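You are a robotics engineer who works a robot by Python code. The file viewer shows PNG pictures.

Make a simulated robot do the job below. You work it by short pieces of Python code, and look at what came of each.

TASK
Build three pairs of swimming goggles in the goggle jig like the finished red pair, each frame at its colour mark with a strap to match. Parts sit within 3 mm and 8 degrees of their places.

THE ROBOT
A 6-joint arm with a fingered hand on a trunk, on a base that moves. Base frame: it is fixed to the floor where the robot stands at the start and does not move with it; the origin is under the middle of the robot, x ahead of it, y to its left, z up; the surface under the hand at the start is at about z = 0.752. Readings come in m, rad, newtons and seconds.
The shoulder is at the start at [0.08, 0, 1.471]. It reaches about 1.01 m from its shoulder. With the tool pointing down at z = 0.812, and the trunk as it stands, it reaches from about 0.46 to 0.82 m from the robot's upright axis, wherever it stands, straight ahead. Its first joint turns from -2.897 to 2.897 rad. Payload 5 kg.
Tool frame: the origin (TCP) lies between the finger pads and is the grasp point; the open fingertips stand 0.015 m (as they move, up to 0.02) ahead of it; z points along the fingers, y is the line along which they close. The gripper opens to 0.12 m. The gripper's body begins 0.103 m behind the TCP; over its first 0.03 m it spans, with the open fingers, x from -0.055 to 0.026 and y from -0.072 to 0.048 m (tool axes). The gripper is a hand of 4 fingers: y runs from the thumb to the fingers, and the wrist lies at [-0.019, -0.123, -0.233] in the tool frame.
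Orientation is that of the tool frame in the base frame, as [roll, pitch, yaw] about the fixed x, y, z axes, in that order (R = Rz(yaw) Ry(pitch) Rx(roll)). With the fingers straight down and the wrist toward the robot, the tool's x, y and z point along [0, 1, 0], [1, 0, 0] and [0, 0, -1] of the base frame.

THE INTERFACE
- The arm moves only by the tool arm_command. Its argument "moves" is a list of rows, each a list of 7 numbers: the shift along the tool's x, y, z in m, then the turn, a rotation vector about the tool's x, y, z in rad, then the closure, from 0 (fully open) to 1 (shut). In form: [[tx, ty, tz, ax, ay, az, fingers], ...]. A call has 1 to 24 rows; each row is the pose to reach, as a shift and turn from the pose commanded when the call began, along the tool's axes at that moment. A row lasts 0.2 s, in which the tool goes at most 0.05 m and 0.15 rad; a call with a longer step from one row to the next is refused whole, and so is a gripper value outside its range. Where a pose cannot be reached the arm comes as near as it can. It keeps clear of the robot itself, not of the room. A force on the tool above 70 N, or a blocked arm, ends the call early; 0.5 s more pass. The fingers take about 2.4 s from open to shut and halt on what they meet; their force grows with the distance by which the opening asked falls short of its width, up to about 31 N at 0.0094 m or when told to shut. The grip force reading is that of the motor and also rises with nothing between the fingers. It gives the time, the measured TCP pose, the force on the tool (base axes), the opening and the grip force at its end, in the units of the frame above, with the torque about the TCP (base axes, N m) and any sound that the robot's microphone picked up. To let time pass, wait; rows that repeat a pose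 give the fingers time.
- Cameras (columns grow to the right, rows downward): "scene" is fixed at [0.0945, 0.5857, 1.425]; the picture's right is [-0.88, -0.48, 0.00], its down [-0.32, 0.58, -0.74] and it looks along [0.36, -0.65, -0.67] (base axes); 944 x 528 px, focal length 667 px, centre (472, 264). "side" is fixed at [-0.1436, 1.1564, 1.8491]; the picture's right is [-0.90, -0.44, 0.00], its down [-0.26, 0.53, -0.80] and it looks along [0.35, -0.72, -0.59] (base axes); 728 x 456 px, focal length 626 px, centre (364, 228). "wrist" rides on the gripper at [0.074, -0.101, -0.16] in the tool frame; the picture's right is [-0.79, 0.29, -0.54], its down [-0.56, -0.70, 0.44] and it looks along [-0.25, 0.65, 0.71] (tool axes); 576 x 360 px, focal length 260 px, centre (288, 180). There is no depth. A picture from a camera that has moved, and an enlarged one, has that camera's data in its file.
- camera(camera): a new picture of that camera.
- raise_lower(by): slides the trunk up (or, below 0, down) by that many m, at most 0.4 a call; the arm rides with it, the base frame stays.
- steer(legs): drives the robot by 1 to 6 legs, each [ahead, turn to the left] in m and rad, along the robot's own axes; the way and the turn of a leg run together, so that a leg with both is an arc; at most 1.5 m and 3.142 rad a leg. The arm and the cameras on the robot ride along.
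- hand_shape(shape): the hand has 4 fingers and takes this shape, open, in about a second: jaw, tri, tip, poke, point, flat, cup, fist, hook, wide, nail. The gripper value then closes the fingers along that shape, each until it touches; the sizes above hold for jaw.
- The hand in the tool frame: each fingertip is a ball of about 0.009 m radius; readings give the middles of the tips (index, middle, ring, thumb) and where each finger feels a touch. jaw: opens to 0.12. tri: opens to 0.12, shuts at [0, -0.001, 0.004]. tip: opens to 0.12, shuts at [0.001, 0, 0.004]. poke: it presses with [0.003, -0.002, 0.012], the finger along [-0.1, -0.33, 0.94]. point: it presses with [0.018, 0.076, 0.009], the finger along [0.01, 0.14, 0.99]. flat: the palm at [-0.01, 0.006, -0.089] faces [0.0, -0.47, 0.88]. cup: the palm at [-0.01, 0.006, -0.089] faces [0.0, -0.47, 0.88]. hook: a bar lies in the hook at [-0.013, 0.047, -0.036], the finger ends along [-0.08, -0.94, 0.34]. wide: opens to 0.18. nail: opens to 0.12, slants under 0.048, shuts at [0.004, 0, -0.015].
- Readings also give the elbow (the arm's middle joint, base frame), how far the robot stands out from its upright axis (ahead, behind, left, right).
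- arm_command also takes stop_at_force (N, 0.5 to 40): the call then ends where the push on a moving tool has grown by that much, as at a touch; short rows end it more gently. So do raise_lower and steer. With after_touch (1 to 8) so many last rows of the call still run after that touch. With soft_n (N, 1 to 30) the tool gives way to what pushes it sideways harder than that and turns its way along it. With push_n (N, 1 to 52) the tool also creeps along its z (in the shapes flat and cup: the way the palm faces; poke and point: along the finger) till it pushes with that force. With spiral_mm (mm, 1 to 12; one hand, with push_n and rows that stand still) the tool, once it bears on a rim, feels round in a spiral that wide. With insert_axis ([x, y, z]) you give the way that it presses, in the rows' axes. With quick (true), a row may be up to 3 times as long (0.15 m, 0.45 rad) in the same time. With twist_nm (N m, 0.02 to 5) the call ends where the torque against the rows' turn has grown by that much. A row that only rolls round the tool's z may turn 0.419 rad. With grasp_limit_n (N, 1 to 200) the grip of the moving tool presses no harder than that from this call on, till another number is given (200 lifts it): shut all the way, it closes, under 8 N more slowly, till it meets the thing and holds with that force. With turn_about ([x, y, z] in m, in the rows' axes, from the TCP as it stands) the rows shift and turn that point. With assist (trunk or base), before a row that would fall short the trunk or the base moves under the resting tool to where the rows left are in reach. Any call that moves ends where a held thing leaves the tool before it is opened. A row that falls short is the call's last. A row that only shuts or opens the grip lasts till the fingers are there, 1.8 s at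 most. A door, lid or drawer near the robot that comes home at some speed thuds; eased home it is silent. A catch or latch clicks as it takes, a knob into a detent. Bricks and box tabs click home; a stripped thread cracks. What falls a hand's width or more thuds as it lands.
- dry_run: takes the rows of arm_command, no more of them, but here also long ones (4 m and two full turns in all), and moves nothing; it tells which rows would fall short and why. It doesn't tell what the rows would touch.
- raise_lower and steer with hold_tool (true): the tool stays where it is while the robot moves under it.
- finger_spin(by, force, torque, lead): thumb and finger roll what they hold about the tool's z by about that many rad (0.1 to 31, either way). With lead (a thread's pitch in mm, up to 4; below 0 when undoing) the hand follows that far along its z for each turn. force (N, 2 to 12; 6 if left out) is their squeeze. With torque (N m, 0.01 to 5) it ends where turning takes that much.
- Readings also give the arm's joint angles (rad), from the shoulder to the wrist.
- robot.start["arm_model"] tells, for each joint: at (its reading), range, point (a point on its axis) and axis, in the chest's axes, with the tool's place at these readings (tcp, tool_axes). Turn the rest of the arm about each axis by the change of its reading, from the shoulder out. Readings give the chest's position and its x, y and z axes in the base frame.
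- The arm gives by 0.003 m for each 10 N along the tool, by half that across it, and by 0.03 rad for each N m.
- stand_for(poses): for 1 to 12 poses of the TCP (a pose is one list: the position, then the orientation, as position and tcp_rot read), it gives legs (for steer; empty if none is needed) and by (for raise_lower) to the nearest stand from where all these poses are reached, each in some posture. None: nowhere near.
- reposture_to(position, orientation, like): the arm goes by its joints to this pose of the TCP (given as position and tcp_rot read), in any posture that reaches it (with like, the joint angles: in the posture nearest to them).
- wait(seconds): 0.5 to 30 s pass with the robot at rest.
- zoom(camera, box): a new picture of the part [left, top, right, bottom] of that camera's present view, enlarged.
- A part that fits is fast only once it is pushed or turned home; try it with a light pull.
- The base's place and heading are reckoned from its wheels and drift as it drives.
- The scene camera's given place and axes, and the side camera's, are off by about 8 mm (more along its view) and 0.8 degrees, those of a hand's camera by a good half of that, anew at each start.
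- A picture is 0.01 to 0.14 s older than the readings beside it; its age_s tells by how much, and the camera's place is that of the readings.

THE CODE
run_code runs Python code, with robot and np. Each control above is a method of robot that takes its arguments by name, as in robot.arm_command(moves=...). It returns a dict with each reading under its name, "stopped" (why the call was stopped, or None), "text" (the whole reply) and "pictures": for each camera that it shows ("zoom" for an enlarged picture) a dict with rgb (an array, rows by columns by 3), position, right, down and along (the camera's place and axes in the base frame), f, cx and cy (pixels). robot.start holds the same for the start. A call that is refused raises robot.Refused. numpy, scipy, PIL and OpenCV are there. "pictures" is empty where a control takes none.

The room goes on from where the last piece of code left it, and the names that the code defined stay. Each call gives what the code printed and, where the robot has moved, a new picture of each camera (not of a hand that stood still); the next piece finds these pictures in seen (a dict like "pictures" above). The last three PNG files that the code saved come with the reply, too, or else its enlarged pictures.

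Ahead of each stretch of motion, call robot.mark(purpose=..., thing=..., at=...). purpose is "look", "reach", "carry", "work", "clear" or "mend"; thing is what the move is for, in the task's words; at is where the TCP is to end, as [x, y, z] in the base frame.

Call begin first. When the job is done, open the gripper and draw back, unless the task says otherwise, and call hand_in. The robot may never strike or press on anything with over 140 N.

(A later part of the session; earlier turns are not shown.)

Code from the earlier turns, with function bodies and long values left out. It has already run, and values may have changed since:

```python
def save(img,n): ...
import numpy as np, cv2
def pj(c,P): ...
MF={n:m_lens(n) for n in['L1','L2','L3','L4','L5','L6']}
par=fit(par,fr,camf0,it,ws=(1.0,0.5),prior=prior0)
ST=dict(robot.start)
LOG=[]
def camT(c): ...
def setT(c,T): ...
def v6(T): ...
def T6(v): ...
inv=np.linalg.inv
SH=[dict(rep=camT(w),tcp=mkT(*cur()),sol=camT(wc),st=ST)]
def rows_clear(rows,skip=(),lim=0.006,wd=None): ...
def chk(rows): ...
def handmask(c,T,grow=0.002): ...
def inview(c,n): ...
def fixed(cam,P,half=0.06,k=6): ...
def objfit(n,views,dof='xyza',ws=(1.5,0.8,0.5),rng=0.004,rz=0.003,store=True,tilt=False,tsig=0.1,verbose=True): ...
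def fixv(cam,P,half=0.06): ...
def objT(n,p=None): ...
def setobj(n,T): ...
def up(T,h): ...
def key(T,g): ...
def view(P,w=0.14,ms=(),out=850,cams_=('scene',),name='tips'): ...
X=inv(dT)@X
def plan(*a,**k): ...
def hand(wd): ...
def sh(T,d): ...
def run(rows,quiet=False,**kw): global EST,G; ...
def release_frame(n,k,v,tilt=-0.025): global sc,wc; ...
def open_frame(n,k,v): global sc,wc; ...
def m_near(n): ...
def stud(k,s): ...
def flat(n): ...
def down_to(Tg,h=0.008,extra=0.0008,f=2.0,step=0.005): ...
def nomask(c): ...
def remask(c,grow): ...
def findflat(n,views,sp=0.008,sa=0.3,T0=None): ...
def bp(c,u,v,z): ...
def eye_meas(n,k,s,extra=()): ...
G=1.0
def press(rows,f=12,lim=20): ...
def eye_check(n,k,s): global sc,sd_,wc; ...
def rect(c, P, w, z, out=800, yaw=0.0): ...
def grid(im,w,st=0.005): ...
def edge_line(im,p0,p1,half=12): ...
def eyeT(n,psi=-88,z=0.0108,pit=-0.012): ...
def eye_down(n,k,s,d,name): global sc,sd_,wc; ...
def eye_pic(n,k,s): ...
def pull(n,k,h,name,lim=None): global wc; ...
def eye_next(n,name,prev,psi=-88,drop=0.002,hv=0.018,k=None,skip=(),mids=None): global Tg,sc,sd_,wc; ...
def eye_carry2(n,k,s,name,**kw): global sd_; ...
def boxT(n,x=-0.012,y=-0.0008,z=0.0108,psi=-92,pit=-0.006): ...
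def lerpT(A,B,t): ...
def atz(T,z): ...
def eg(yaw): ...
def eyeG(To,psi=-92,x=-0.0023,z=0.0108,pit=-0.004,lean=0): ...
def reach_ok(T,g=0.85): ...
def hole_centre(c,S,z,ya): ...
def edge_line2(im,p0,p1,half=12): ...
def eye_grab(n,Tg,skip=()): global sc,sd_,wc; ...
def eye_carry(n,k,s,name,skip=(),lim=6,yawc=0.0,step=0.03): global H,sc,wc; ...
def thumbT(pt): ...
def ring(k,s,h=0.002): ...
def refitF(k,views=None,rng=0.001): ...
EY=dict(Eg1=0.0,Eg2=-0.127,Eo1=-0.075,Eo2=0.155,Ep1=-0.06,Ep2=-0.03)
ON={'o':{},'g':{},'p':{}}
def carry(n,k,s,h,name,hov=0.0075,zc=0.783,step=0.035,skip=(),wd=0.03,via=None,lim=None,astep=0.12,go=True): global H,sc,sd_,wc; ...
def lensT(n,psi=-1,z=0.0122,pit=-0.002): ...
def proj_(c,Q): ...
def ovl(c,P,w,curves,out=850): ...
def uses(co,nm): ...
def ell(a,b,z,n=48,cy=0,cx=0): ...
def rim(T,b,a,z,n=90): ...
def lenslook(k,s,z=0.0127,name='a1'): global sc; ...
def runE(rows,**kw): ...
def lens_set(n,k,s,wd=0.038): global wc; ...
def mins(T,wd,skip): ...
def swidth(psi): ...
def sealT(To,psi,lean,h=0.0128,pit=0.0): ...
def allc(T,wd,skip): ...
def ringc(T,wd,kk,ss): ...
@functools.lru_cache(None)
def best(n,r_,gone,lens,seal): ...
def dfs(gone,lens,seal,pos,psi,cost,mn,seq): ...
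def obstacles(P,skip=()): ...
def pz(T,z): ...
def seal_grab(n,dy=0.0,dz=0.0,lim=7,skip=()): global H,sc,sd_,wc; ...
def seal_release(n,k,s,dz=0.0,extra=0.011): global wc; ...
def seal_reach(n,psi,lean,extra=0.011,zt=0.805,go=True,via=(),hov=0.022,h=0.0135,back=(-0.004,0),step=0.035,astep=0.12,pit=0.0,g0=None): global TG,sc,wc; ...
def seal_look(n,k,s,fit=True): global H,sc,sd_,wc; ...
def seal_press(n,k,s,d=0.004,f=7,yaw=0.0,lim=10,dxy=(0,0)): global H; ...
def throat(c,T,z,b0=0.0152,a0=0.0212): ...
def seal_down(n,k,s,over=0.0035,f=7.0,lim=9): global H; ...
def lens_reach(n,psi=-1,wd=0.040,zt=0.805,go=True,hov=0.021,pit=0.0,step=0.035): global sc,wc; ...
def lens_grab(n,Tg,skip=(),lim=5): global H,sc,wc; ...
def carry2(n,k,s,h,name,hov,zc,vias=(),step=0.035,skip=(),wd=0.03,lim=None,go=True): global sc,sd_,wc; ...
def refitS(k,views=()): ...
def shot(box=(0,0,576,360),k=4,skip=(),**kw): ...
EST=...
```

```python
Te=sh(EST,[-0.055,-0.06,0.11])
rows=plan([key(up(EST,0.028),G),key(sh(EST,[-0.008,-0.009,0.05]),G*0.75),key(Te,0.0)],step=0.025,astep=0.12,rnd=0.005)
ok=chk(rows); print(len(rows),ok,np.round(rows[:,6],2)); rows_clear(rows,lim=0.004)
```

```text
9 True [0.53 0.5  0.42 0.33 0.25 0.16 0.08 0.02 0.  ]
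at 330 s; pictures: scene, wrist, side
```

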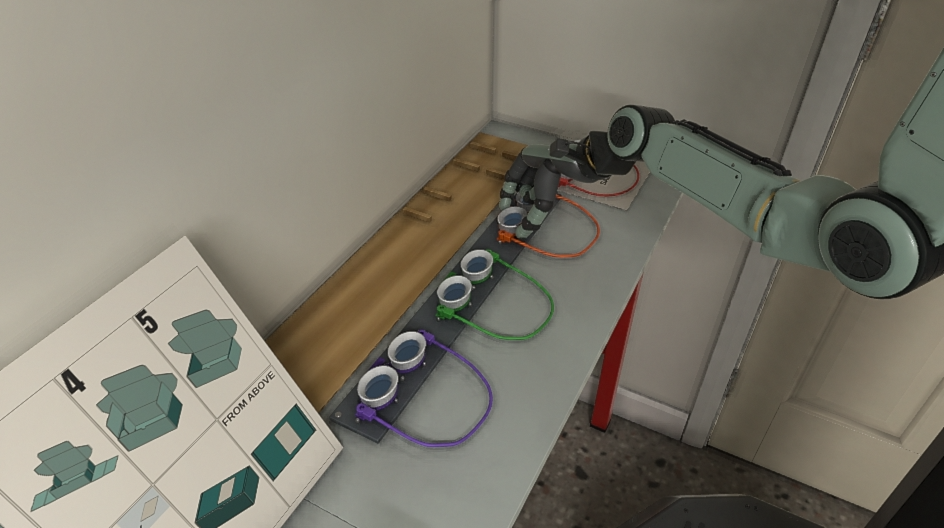

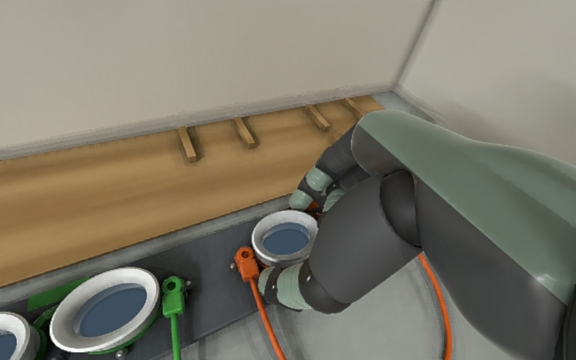

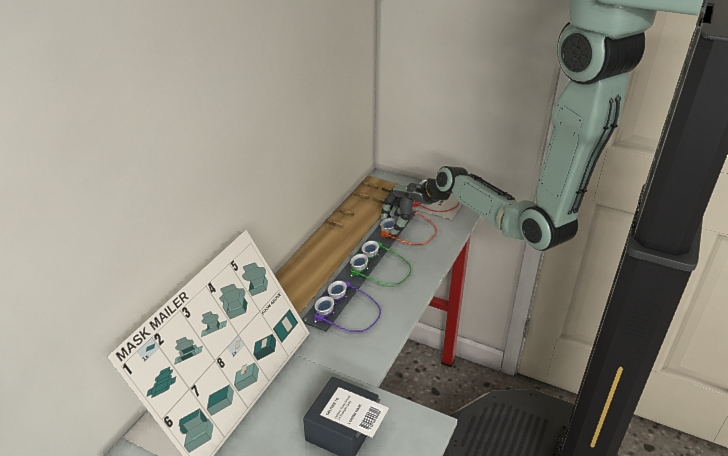

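```python
print(ST['elbow'],ST['joint angles'],ST['stands out'])
for s_ in SH[::4]:
    s=s_['st']
    if s['position'][1]<-0.18: print(s['t'],s['position'],s['tcp_rot'],s['elbow'],s['stands out'])
print(np.round((Te@[-0.019,-0.123,-0.233,1])[:3],3), np.round((EST@[-0.019,-0.123,-0.233,1])[:3],3))
```

```text
[-0.0153, -0.0146, 1.0447] [0.567, -0.028, 0.0, 1.517, 0.349, -0.759, 0.192] [0.607, 0.296, 0.338, 0.338]
18.3 [0.5032, -0.3441, 0.805] [3.138, -0.426, 0.698] [0.0755, -0.0999, 0.9933] [0.651, 0.296, 0.338, 0.437]
25.0 [0.5195, -0.3154, 0.7772] [3.123, -0.439, -0.324] [0.1246, -0.0504, 1.0005] [0.685, 0.296, 0.338, 0.359]
33.3 [0.5174, -0.3473, 0.7884] [2.901, 0.0, 1.336] [0.0839, -0.1046, 0.995] [0.689, 0.296, 0.338, 0.406]
40.3 [0.4445, -0.2547, 0.7746] [3.14, -0.052, 1.344] [0.0449, -0.0592, 0.9743] [0.622, 0.296, 0.338, 0.338]
48.3 [0.5897, -0.3815, 0.7886] [-3.139, -0.4, 0.688] [0.1589, -0.1526, 1.0418] [0.743, 0.296, 0.338, 0.474]
64.0 [0.5905, -0.2102, 0.7989] [-3.135, -0.402, 0.683] [0.1103, -0.06, 0.9952] [0.744, 0.296, 0.338, 0.338]
120.2 [0.4145, -0.2907, 0.7884] [3.126, 0.004, -0.312] [0.1163, -0.0551, 1.0768] [0.658, 0.296, 0.338, 0.344]
127.7 [0.432, -0.2925, 0.7789] [-3.136, 0.106, -0.053] [0.1293, -0.0561, 1.0864] [0.666, 0.296, 0.338, 0.347]
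136.6 [0.4434, -0.2927, 0.7787] [3.115, 0.006, -0.194] [0.1351, -0.0566, 1.0841] [0.677, 0.296, 0.338, 0.342]
235.3 [0.4453, -0.2581, 0.7793] [-3.141, -0.002, 1.812] [0.0728, -0.0918, 1.0665] [0.619, 0.296, 0.338, 0.367]
258.5 [0.4445, -0.2583, 0.7808] [3.132, -0.437, 0.706] [0.0047, -0.0339, 1.0474] [0.598, 0.296, 0.338, 0.352]
315.7 [0.4455, -0.1921, 0.7778] [3.128, 0.005, 1.374] [0.0173, -0.0294, 1.0473] [0.618, 0.296, 0.338, 0.338]
327.0 [0.445, -0.1916, 0.79] [-3.14, -0.464, 0.825] [-0.0134, -0.0178, 1.0453] [0.604, 0.296, 0.338, 0.338]
[ 0.215 -0.255  1.088] [ 0.27  -0.195  0.978]
at 330 s; pictures: none, as the robot has not moved
```

```python
robot.mark(purpose='clear',thing='goggles',at=[float(v) for v in Te[:3,3]])
r=run(rows)
wc=shot(box=(0,144,432,360))
refitS('o',[wc])
P=objT('Fo')[:3,3]; sc=fixv('scene',P,0.1)
view(P,0.2,[MF[n] for n in ('S3','S5','Eo1','Eo2')],cams_=(sc,))
```

```text
t 332.6 p [0.3887, -0.2527, 0.8882] rot [3.127, -0.472, 0.814] F [0.7, 0.0, -0.4] T [0.02, -0.01, -0.03] w 0.1071 ff 0.0 stop None
    fingertips: [[0.0001, 0.062, 0.0051], [-0.011, -0.0043, -0.0563], [-0.0331, -0.0084, -0.0668], [-0.0002, -0.0646, 0.0043]]
    joints allow a turn about the tool's z of: [1.571, -2.094]
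shot n 322 mad 0.097 inl 0.89 sd [0.3 0.2 0.1 0.6 0.9 0.3] | vs reading [ 1.8 -1.2  0.6] [ 6.3 -1.6  0.8] | vs expected [-0.4 -1.5 -2.2] [ 3.4 -0.5  2.2]
S5 n 108 mad 0.069 inl 0.99 x=0.4474(-0.4,sd0.0) y=-0.2567(+0.1,sd0.0) a=-0.0553(-40.3,sd4.6)
S3 n 97 mad 0.108 inl 0.94 x=0.4480(-0.7,sd0.0) y=-0.1908(+0.0,sd0.0) a=-0.0623(-47.3,sd5.9)
Fo [ 0.4477 -0.2238] yaw -0.010 pitch of seals 65.9
at 333 s; pictures: scene, wrist, side, tips.png
```

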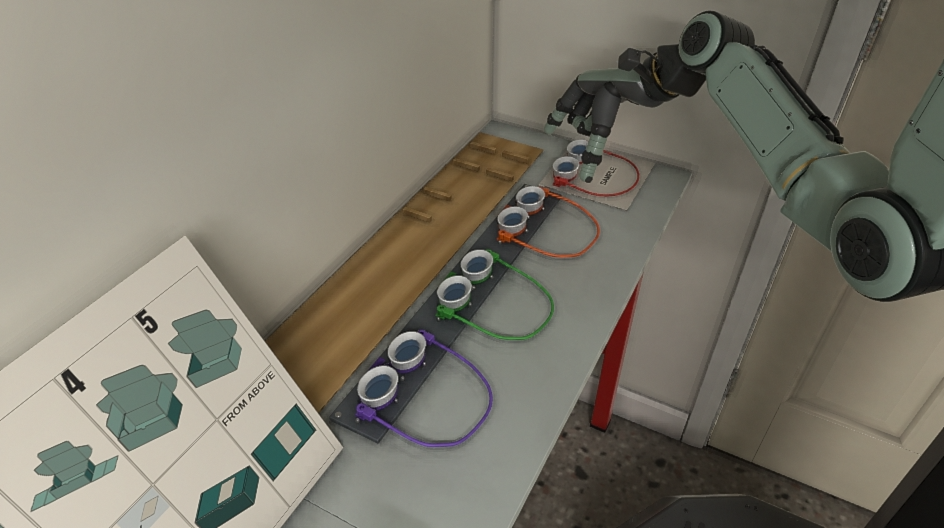

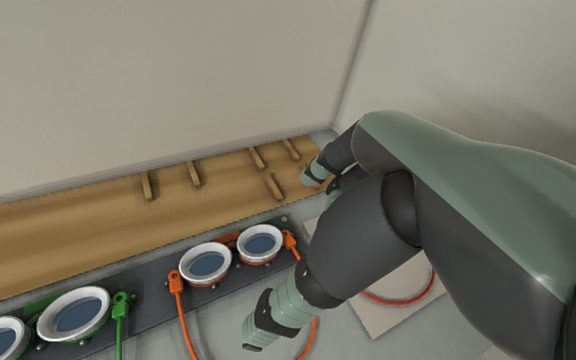

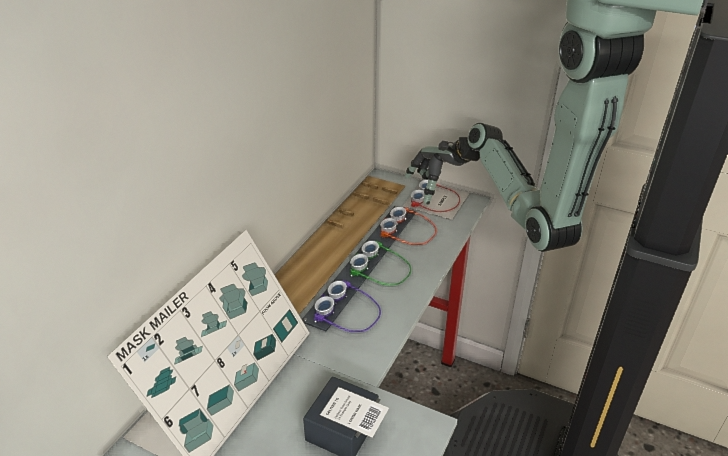

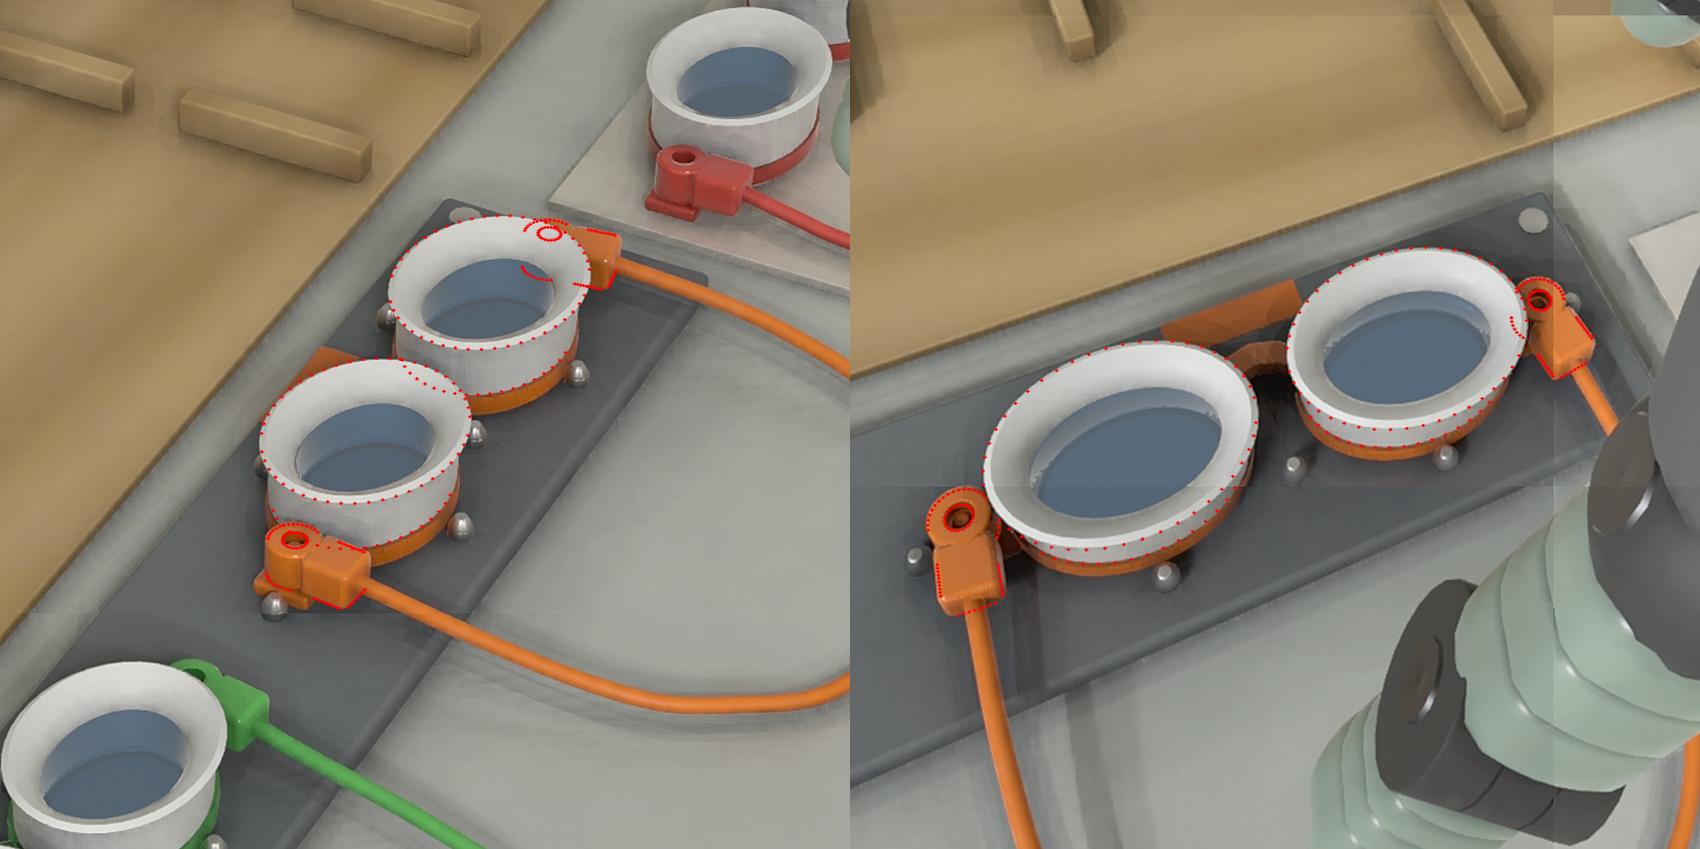

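```python
import copy
par_bak=copy.deepcopy(par)
for k in 'gp': refitS(k,[wc] if k=='g' else [])
for k in 'ogp':
    for n,(s,h) in ON[k].items():
        if n[0]!='S': continue
        P=objT(n)[:3,3]; vs=[fixv('scene',P,0.05),fixv('side',P,0.05)]+([wc] if inview(wc,n) else [])
        keep={q:par[q] for q in par if q.startswith(n)}
        p=objfit(n,vs,tilt=True,dof='xyza',rng=0,ws=(0.7,0.45),verbose=False)
        v=v6(inv(ring(k,s,0.0057))@objT(n)); print(k,n,s,'n',p['_n'],'mm',np.round(v[:3]*1000,1),'deg',np.round(np.degrees(v[3:]),1)); par.update(keep)
    for i,s in ((1,1),(2,-1)):
        n='E%s%d'%(k,i); P=objT(n)[:3,3]; vs=[fixv('scene',P,0.04)]+([wc] if inview(wc,n) else [])
        keep={q:par[q] for q in par if q.startswith(n)}
        p=objfit(n,vs,dof='xya',rng=0,ws=(0.6,0.4),verbose=False)
        v=v6(inv(stud(k,s))@objT(n)); print(k,n,s,'n',p['_n'],'mm',np.round(v[:3]*1000,1),'deg',np.round(np.degrees(v[3:]),1),'sd',{a:round(b*1000,1) for a,b in p['_sd'].items()}); par.update(keep)
```

```text
S6 n 84 mad 0.025 inl 1.00 x=0.4476(+0.0,sd0.0) y=-0.0014(-0.1,sd0.0) a=-0.0154(-5.8,sd4.6)
S4 n 110 mad 0.060 inl 0.96 x=0.4470(+0.0,sd0.0) y=-0.0674(-0.0,sd0.0) a=0.0272(+36.8,sd4.6)
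Fg [ 0.4473 -0.0344] yaw -0.010 pitch of seals 66.0
S2 n 64 mad 0.031 inl 1.00 x=0.4476(+0.0,sd0.0) y=0.1226(+0.1,sd0.0) a=-0.0060(-7.9,sd5.8)
S1 n 56 mad 0.022 inl 1.00 x=0.4475(+0.0,sd0.0) y=0.1885(-0.1,sd0.0) a=-0.0123(-14.3,sd6.0)
Fp [0.4476 0.1556] yaw 0.002 pitch of seals 65.9
o S5 -1 n 170 mm [ 0.1 -0.1 -0.3] deg [-0.1 -0.1 -2.5]
o S3 1 n 164 mm [ 0.3 -0.3 -0.4] deg [-0.1 -0.1 -3.1]
o Eo1 1 n 70 mm [ 0.2 -0.   0. ] deg [ 0.   0.  -5.3] sd {'Eo1x': np.float64(0.0), 'Eo1y': np.float64(0.0), 'Eo1a': np.float64(4.8)}
o Eo2 -1 n 63 mm [-0.  -0.2  0. ] deg [0. 0. 8.] sd {'Eo2x': np.float64(0.1), 'Eo2y': np.float64(0.0), 'Eo2a': np.float64(5.5)}
g S6 1 n 140 mm [ 0. -0. -0.] deg [ 0.   0.  -0.4]
g S4 -1 n 164 mm [ 0.1 -0.  -0.1] deg [ 0.1 -0.3  2.2]
g Eg1 1 n 45 mm [ 0.4 -0.6  0. ] deg [ 0.   0.  -2.4] sd {'Eg1x': np.float64(0.1), 'Eg1y': np.float64(0.1), 'Eg1a': np.float64(6.9)}
g Eg2 -1 n 53 mm [0.3 0.1 0. ] deg [ 0.  0. -8.] sd {'Eg2x': np.float64(0.0), 'Eg2y': np.float64(0.0), 'Eg2a': np.float64(5.0)}
p S2 -1 n 124 mm [-0.   0.1  0. ] deg [ 0.1  0.1 -0.3]
p S1 1 n 119 mm [ 0.  -0.  -0.1] deg [ 0.1  0.1 -0.8]
p Ep1 1 n 38 mm [ 0.4 -0.5  0. ] deg [ 0.   0.  -4.9] sd {'Ep1x': np.float64(0.1), 'Ep1y': np.float64(0.0), 'Ep1a': np.float64(5.9)}
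p Ep2 -1 n 21 mm [ 0.1 -0.5  0. ] deg [ 0.   0.  -4.2] sd {'Ep2x': np.float64(0.1), 'Ep2y': np.float64(0.1), 'Ep2a': np.float64(9.1)}
at 333 s; pictures: 3381_zoom.png, 3382_zoom.png, 3383_zoom.png
```

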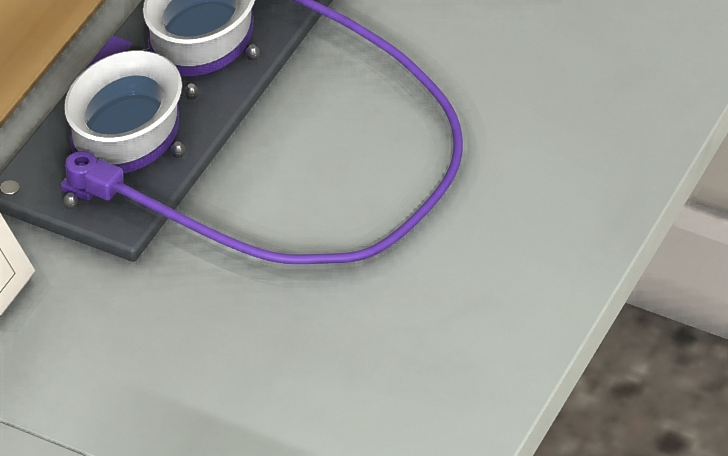

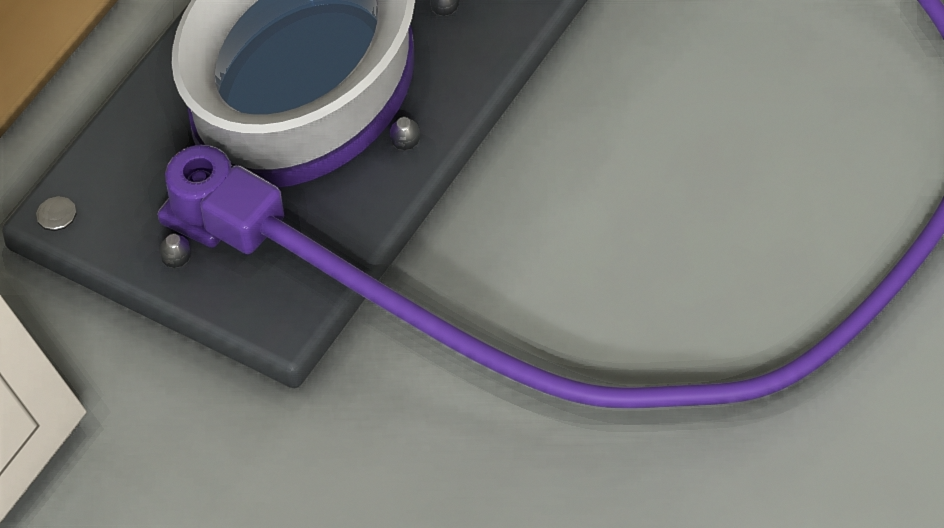

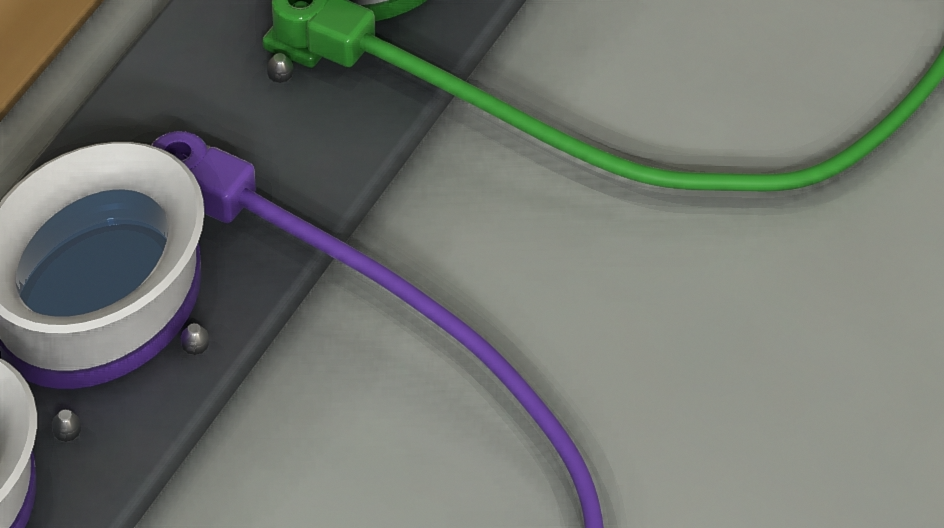

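```python
for s_ in LOG:
    if (91<s_['t']<106):
        print(s_['t'],s_['position'],s_['tcp_rot'],'F',s_['contact_force'],'T',s_.get('torque'),'ff',s_['finger_force'],'w',s_['gripper_width'],s_.get('heard'),s_['stopped'])
ims=[]
for k in 'ogp':
    for s in (1,-1):
        S=stud(k,s)[:3,3]; c=fixed('scene',S,0.05)
        ims.append(grid(rect(c,S+[-0.015,0,0],0.06,S[2]+0.0102,out=480,yaw=par['F%sa'%k]),0.06,0.01))
save(np.vstack([np.hstack(ims[0::2]),np.hstack(ims[1::2])]),'eyes')
Ps=np.array([0.40,-0.41,0.765])
save(np.hstack([grid(rect(fixed(c,Ps,0.13),Ps,0.22,0.768,out=800),0.22,0.02) for c in ('scene','side')]),'samp')
ims=[]
for n in ('Eo1','Eo2','Eg2'):
    S=objT(n)[:3,3]; uv=pj(setT(dict(seen['wrist']),camT(wc)),S[None]+[-0.008,0,0.008])[0]
    z=robot.zoom(camera='wrist',box=[int(uv[0]-32),int(min(uv[1],327)-32),int(uv[0]+32),int(min(uv[1],327)+32)])['pictures']['zoom']; z=setT(z,camT(wc))
    ims.append(grid(rect(z,S+[-0.008,0,0],0.04,S[2]+0.0102,out=600,yaw=par['F%sa'%n[1]]),0.04))
save(np.hstack(ims),'eyesw')
```

```text
93.3 [0.4429, -0.1005, 0.7893] [3.092, 0.0, 0.13] F [-0.3, 0.3, -0.7] T [-0.03, -0.02, 0.01] ff 0.1 w 0.0014 None stopped in row 9: the held thing left the tool; the commanded pose is now the measured one
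94.0 [0.4445, -0.1023, 0.7891] [3.115, 0.002, 0.041] F [-0.1, -0.4, 0.3] T [0.0, 0.01, 0.0] ff 0.1 w 0.0172 None None
95.2 [0.4446, -0.103, 0.7776] [3.115, 0.002, 0.042] F [-0.3, 0.0, -0.5] T [-0.02, 0.0, 0.01] ff 0.1 w 0.0183 None None
96.7 [0.4446, -0.1026, 0.7773] [3.115, 0.002, 0.042] F [0.2, 0.0, -0.3] T [-0.01, -0.04, 0.0] ff 7.8 w 0.0089 None None
98.0 [0.4458, -0.1021, 0.7756] [3.112, -0.005, 0.093] F [-2.0, 2.3, 12.3] T [0.07, 0.01, -0.04] ff 18.1 w 0.0088 snap None
98.9 [0.4443, -0.1017, 0.7751] [3.116, -0.002, 0.233] F [1.5, 1.3, -0.3] T [0.08, 0.01, -0.11] ff 18.4 w 0.0083 None None
100.4 [0.4441, -0.1019, 0.7749] [3.111, -0.002, 0.235] F [-1.7, -0.8, 0.3] T [0.04, -0.01, 0.03] ff 0.1 w 0.0217 None None
102.0 [0.3649, -0.1695, 0.7813] [3.121, 0.001, 0.16] F [0.0, 0.4, -0.2] T [-0.02, 0.01, -0.03] ff 0.1 w 0.0212 None None
103.7 [0.3619, -0.1671, 0.7662] [3.127, 0.006, 0.16] F [-0.2, 0.2, -0.1] T [0.02, 0.0, 0.0] ff 0.0 w 0.0212 None stopped in row 6: the force on the tool changed by as much as was asked; the commanded pose now lies on the row's line, as far along as the tool got
105.8 [0.3617, -0.1661, 0.7653] [3.127, 0.004, 0.16] F [-0.4, 0.2, 3.6] T [0.08, -0.02, -0.03] ff 6.5 w 0.0147 None None
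at 333 s; pictures: eyes.png, samp.png, eyesw.png
```

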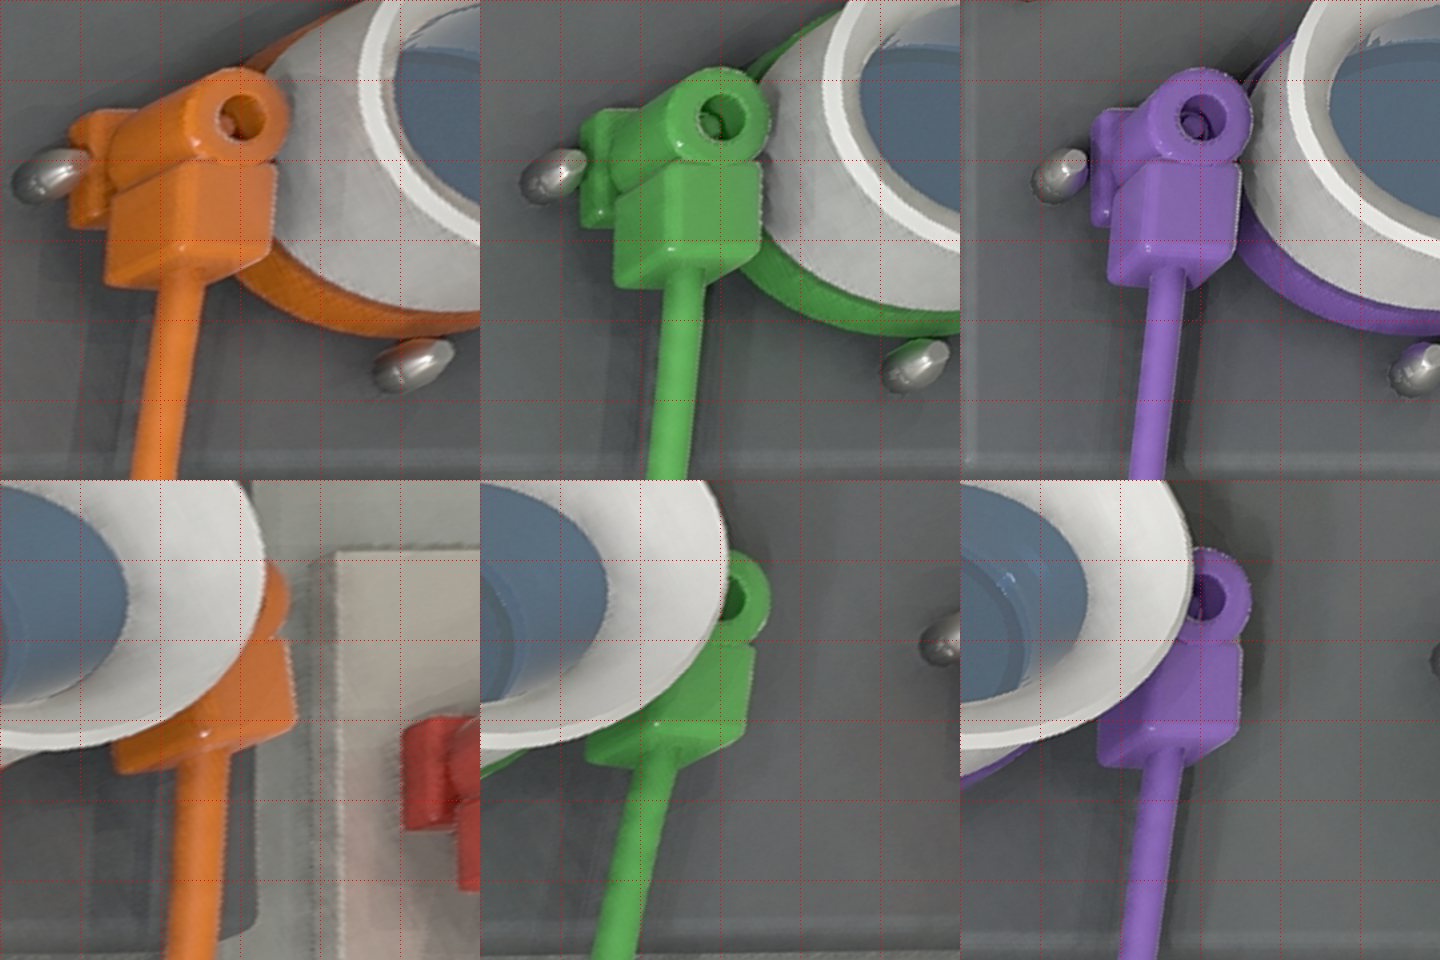

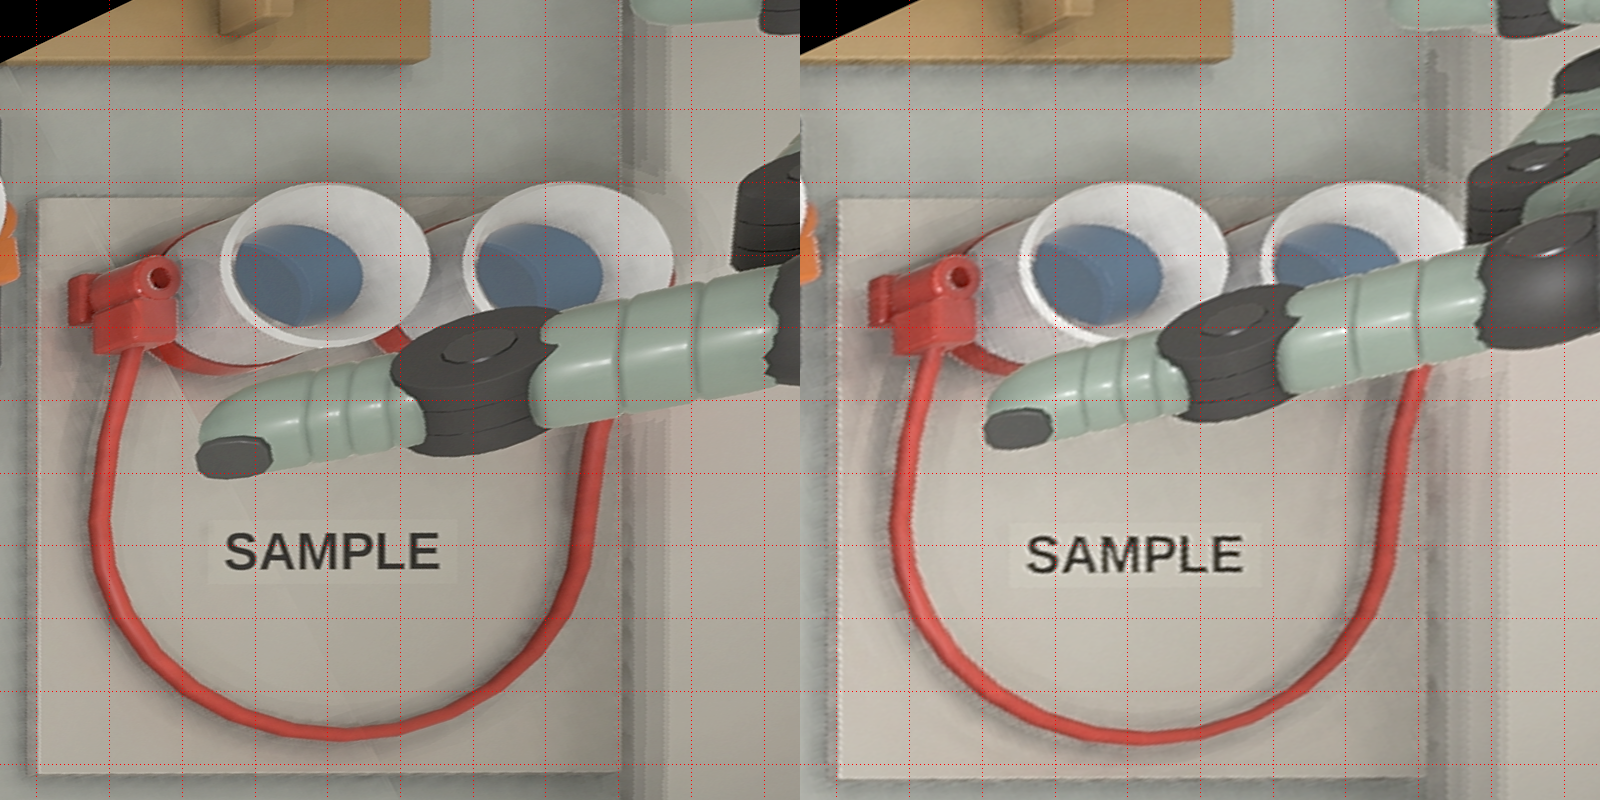

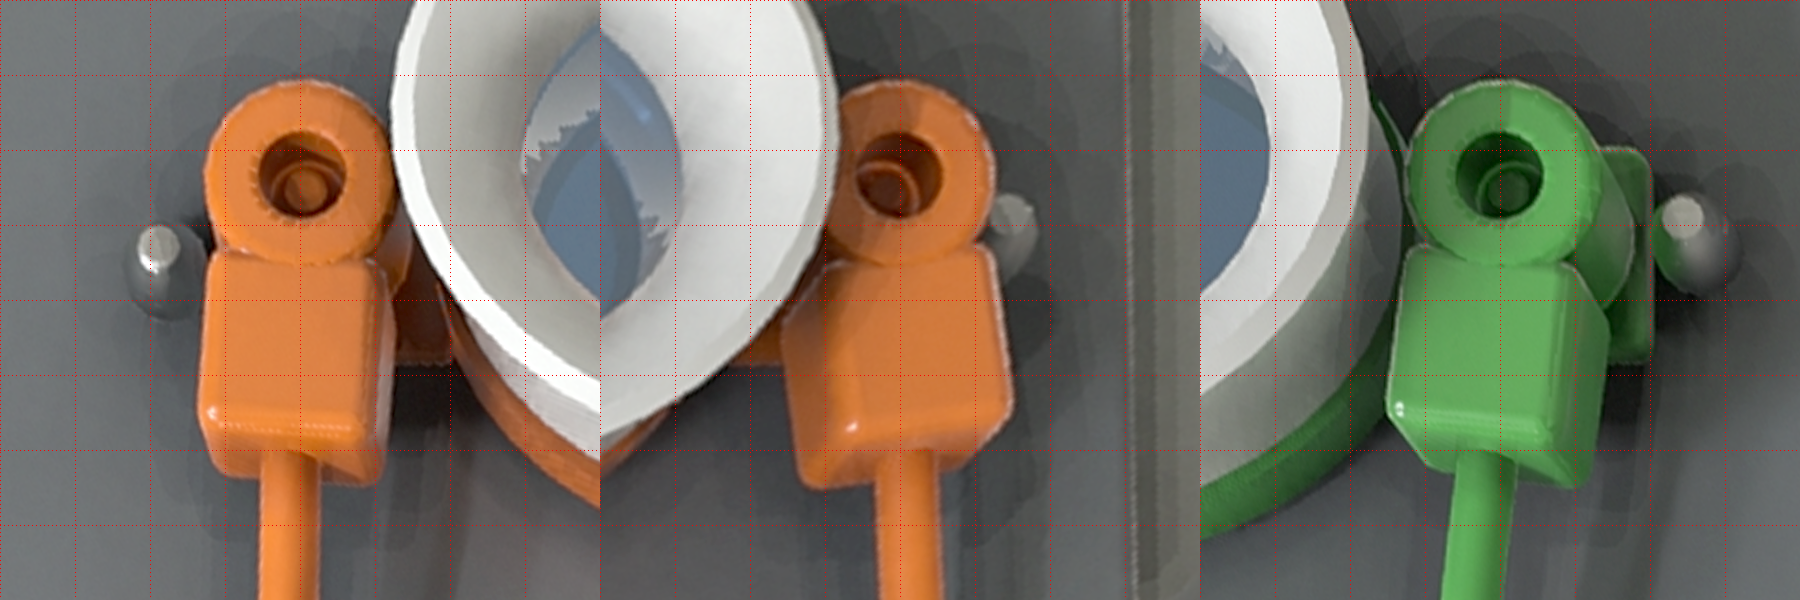

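```python
from scipy.ndimage import map_coordinates, gaussian_filter1d as gf1
def eline(im,p0,p1,half=9):
    f=im.astype(float); g=f.max(-1)-f.min(-1)
    p0=np.array(p0,float); p1=np.array(p1,float); t=(p1-p0)/np.linalg.norm(p1-p0); nn=np.array([-t[1],t[0]]); pts=[]
    for s in np.linspace(0,1,50):
        q=p0+s*(p1-p0); o=np.arange(-half,half+.01,0.25); v=map_coordinates(g,[q[1]+o*nn[1],q[0]+o*nn[0]],order=1)
        d=np.abs(gf1(v,6,order=1)); d=np.maximum(d-0.5*d.max(),0); pts.append(q+nn*(o*d).sum()/d.sum())
    pts=np.array(pts); u,s_,vt=np.linalg.svd(pts-pts.mean(0)); d=vt[0]*np.sign(vt[0]@t)
    return round(float(np.degrees(np.arctan2(d[0],d[1]))),2),round(float(s_[1]/np.sqrt(50)),2)
E={'Eo1':[((210,265),(199,395))],'Eo2':[((398,265),(413,392)),((185,345),(199,465))],'Eg2':[((203,265),(188,392)),((408,340),(393,462)),((452,175),(450,340))]}
for n,L in E.items():
    S=objT(n)[:3,3]; uv=pj(setT(dict(seen['wrist']),camT(wc)),S[None]+[-0.008,0,0.008])[0]
    for hb in (30,24,36):
        z=robot.zoom(camera='wrist',box=[int(uv[0]-hb),int(min(uv[1],359-hb)-hb),int(uv[0]+hb),int(min(uv[1],359-hb)+hb)])['pictures']['zoom']; z=setT(z,camT(wc))
        im=rect(z,S+[-0.008,0,0],0.04,S[2]+0.0102,out=600,yaw=par['F%sa'%n[1]])
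        print(n,hb,[eline(im,*l) for l in L])
for n,k,s,L in (('Eo2','o',-1,[((287,165),(296,230))]),('Eg2','g',-1,[((274,170),(266,235))])):
    S=stud(k,s)[:3,3]; im=rect(fixed('scene',S,0.05),S+[-0.015,0,0],0.06,S[2]+0.0102,out=480,yaw=par['F%sa'%k]); print(n,'scene',[eline(im,*l,half=6) for l in L])
c=fixed('scene',np.array([0.43,-0.03,0.765]),0.3)
save(rect(c,np.array([0.42,-0.03,0.765]),0.62,0.765,out=1500)[450:1150],'all')
```

```text
Eo1 30 [(-4.26, 0.21)]
Eo1 24 [(-4.3, 0.17)]
Eo1 36 [(-4.24, 0.21)]
Eo2 30 [(7.5, 0.73), (6.96, 0.88)]
Eo2 24 [(7.37, 0.36), (6.8, 1.2)]
Eo2 36 [(7.39, 0.58), (7.29, 1.2)]
Eg2 30 [(-7.12, 0.57), (-7.53, 1.63), (-1.3, 2.46)]
Eg2 24 [(-7.05, 0.38), (-7.99, 0.7), (-1.26, 2.26)]
Eg2 36 [(-6.28, 0.87), (-8.49, 1.62), (-1.27, 2.04)]
Eo2 scene [(8.46, 0.2)]
Eg2 scene [(-7.26, 0.18)]
at 333 s; pictures: all.png
```

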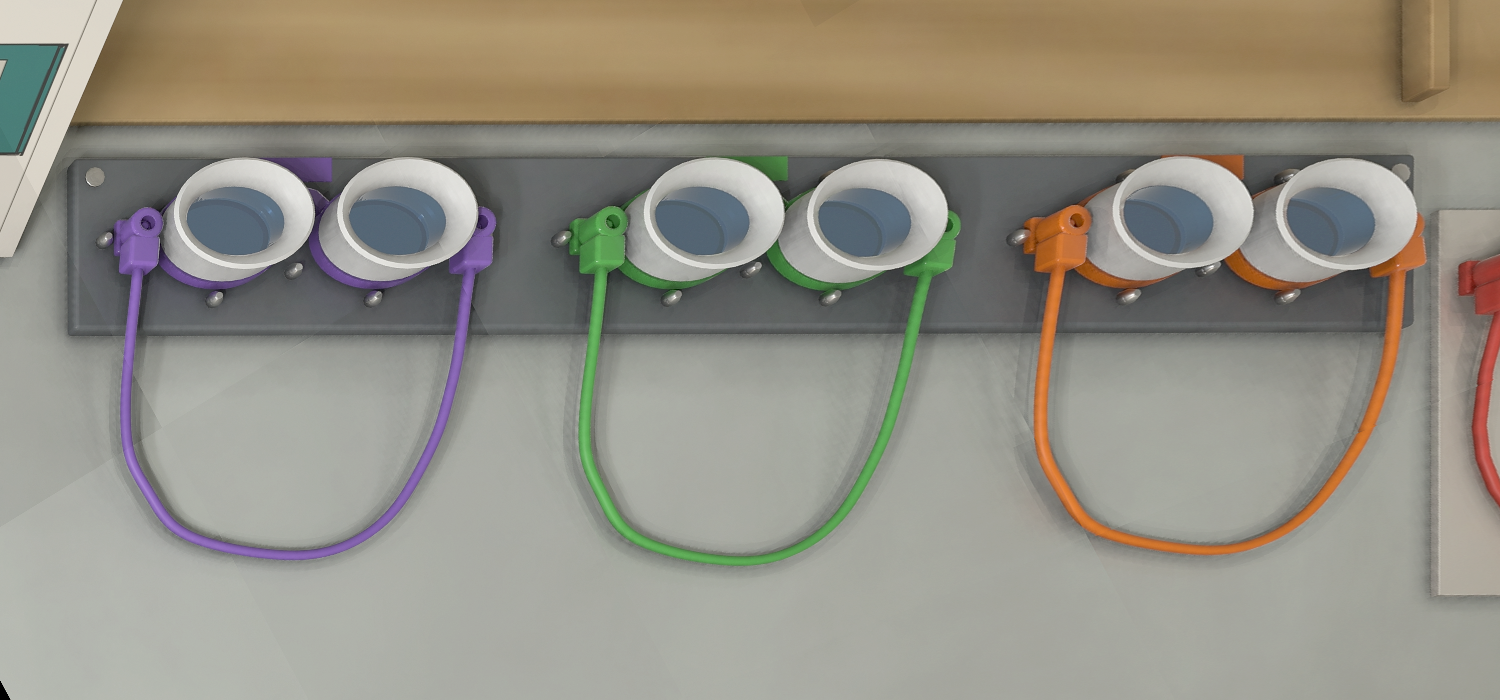

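```python
a=robot.zoom(camera='scene',box=[480,130,660,270])
b=robot.zoom(camera='scene',box=[420,235,580,350])
c=robot.zoom(camera='scene',box=[330,315,520,460])
for k in 'ogp': print(k,[round(par['F%s%s'%(k,q)],4) for q in 'xya'],[ (q,round(v,4)) for q,v in par.items() if q.startswith('M'+k)])
```

```text
o [0.4477, -0.2238, -0.0103] []
g [0.4473, -0.0344, -0.0095] []
p [0.4476, 0.1556, 0.0019] []
at 333 s; pictures: 3423_zoom.png, 3424_zoom.png, 3425_zoom.png
```

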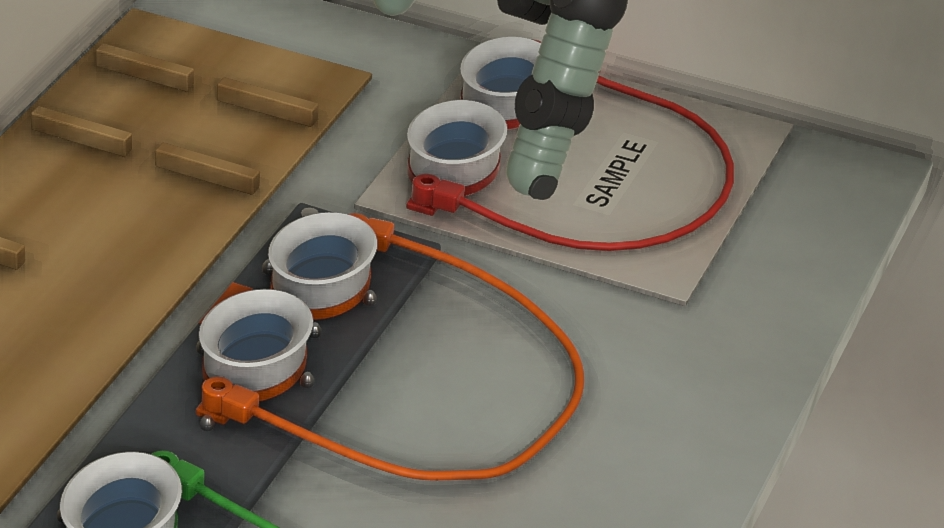

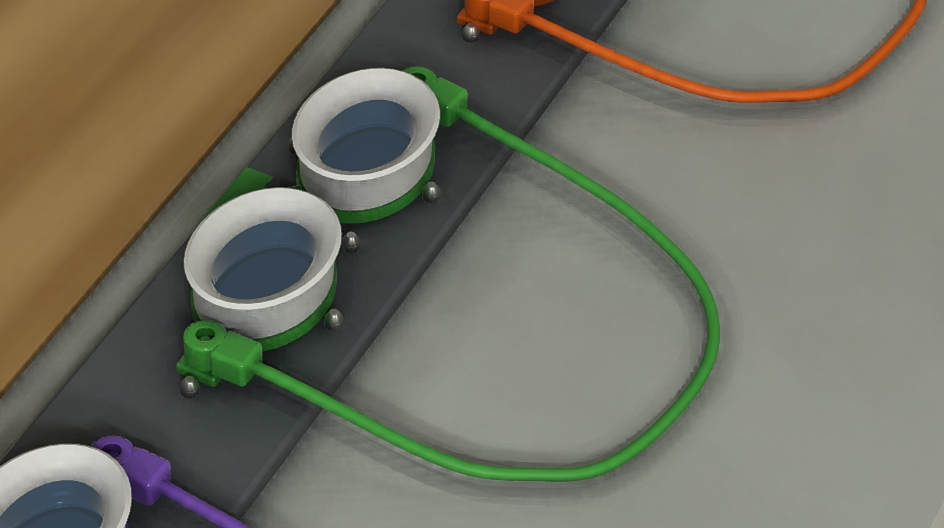

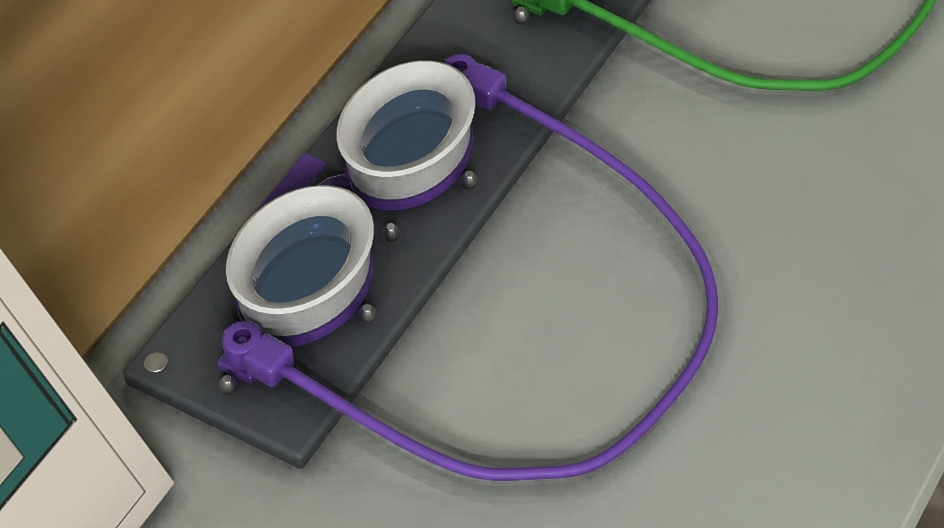

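Request:
hand_in()

```text
Handed in.
```

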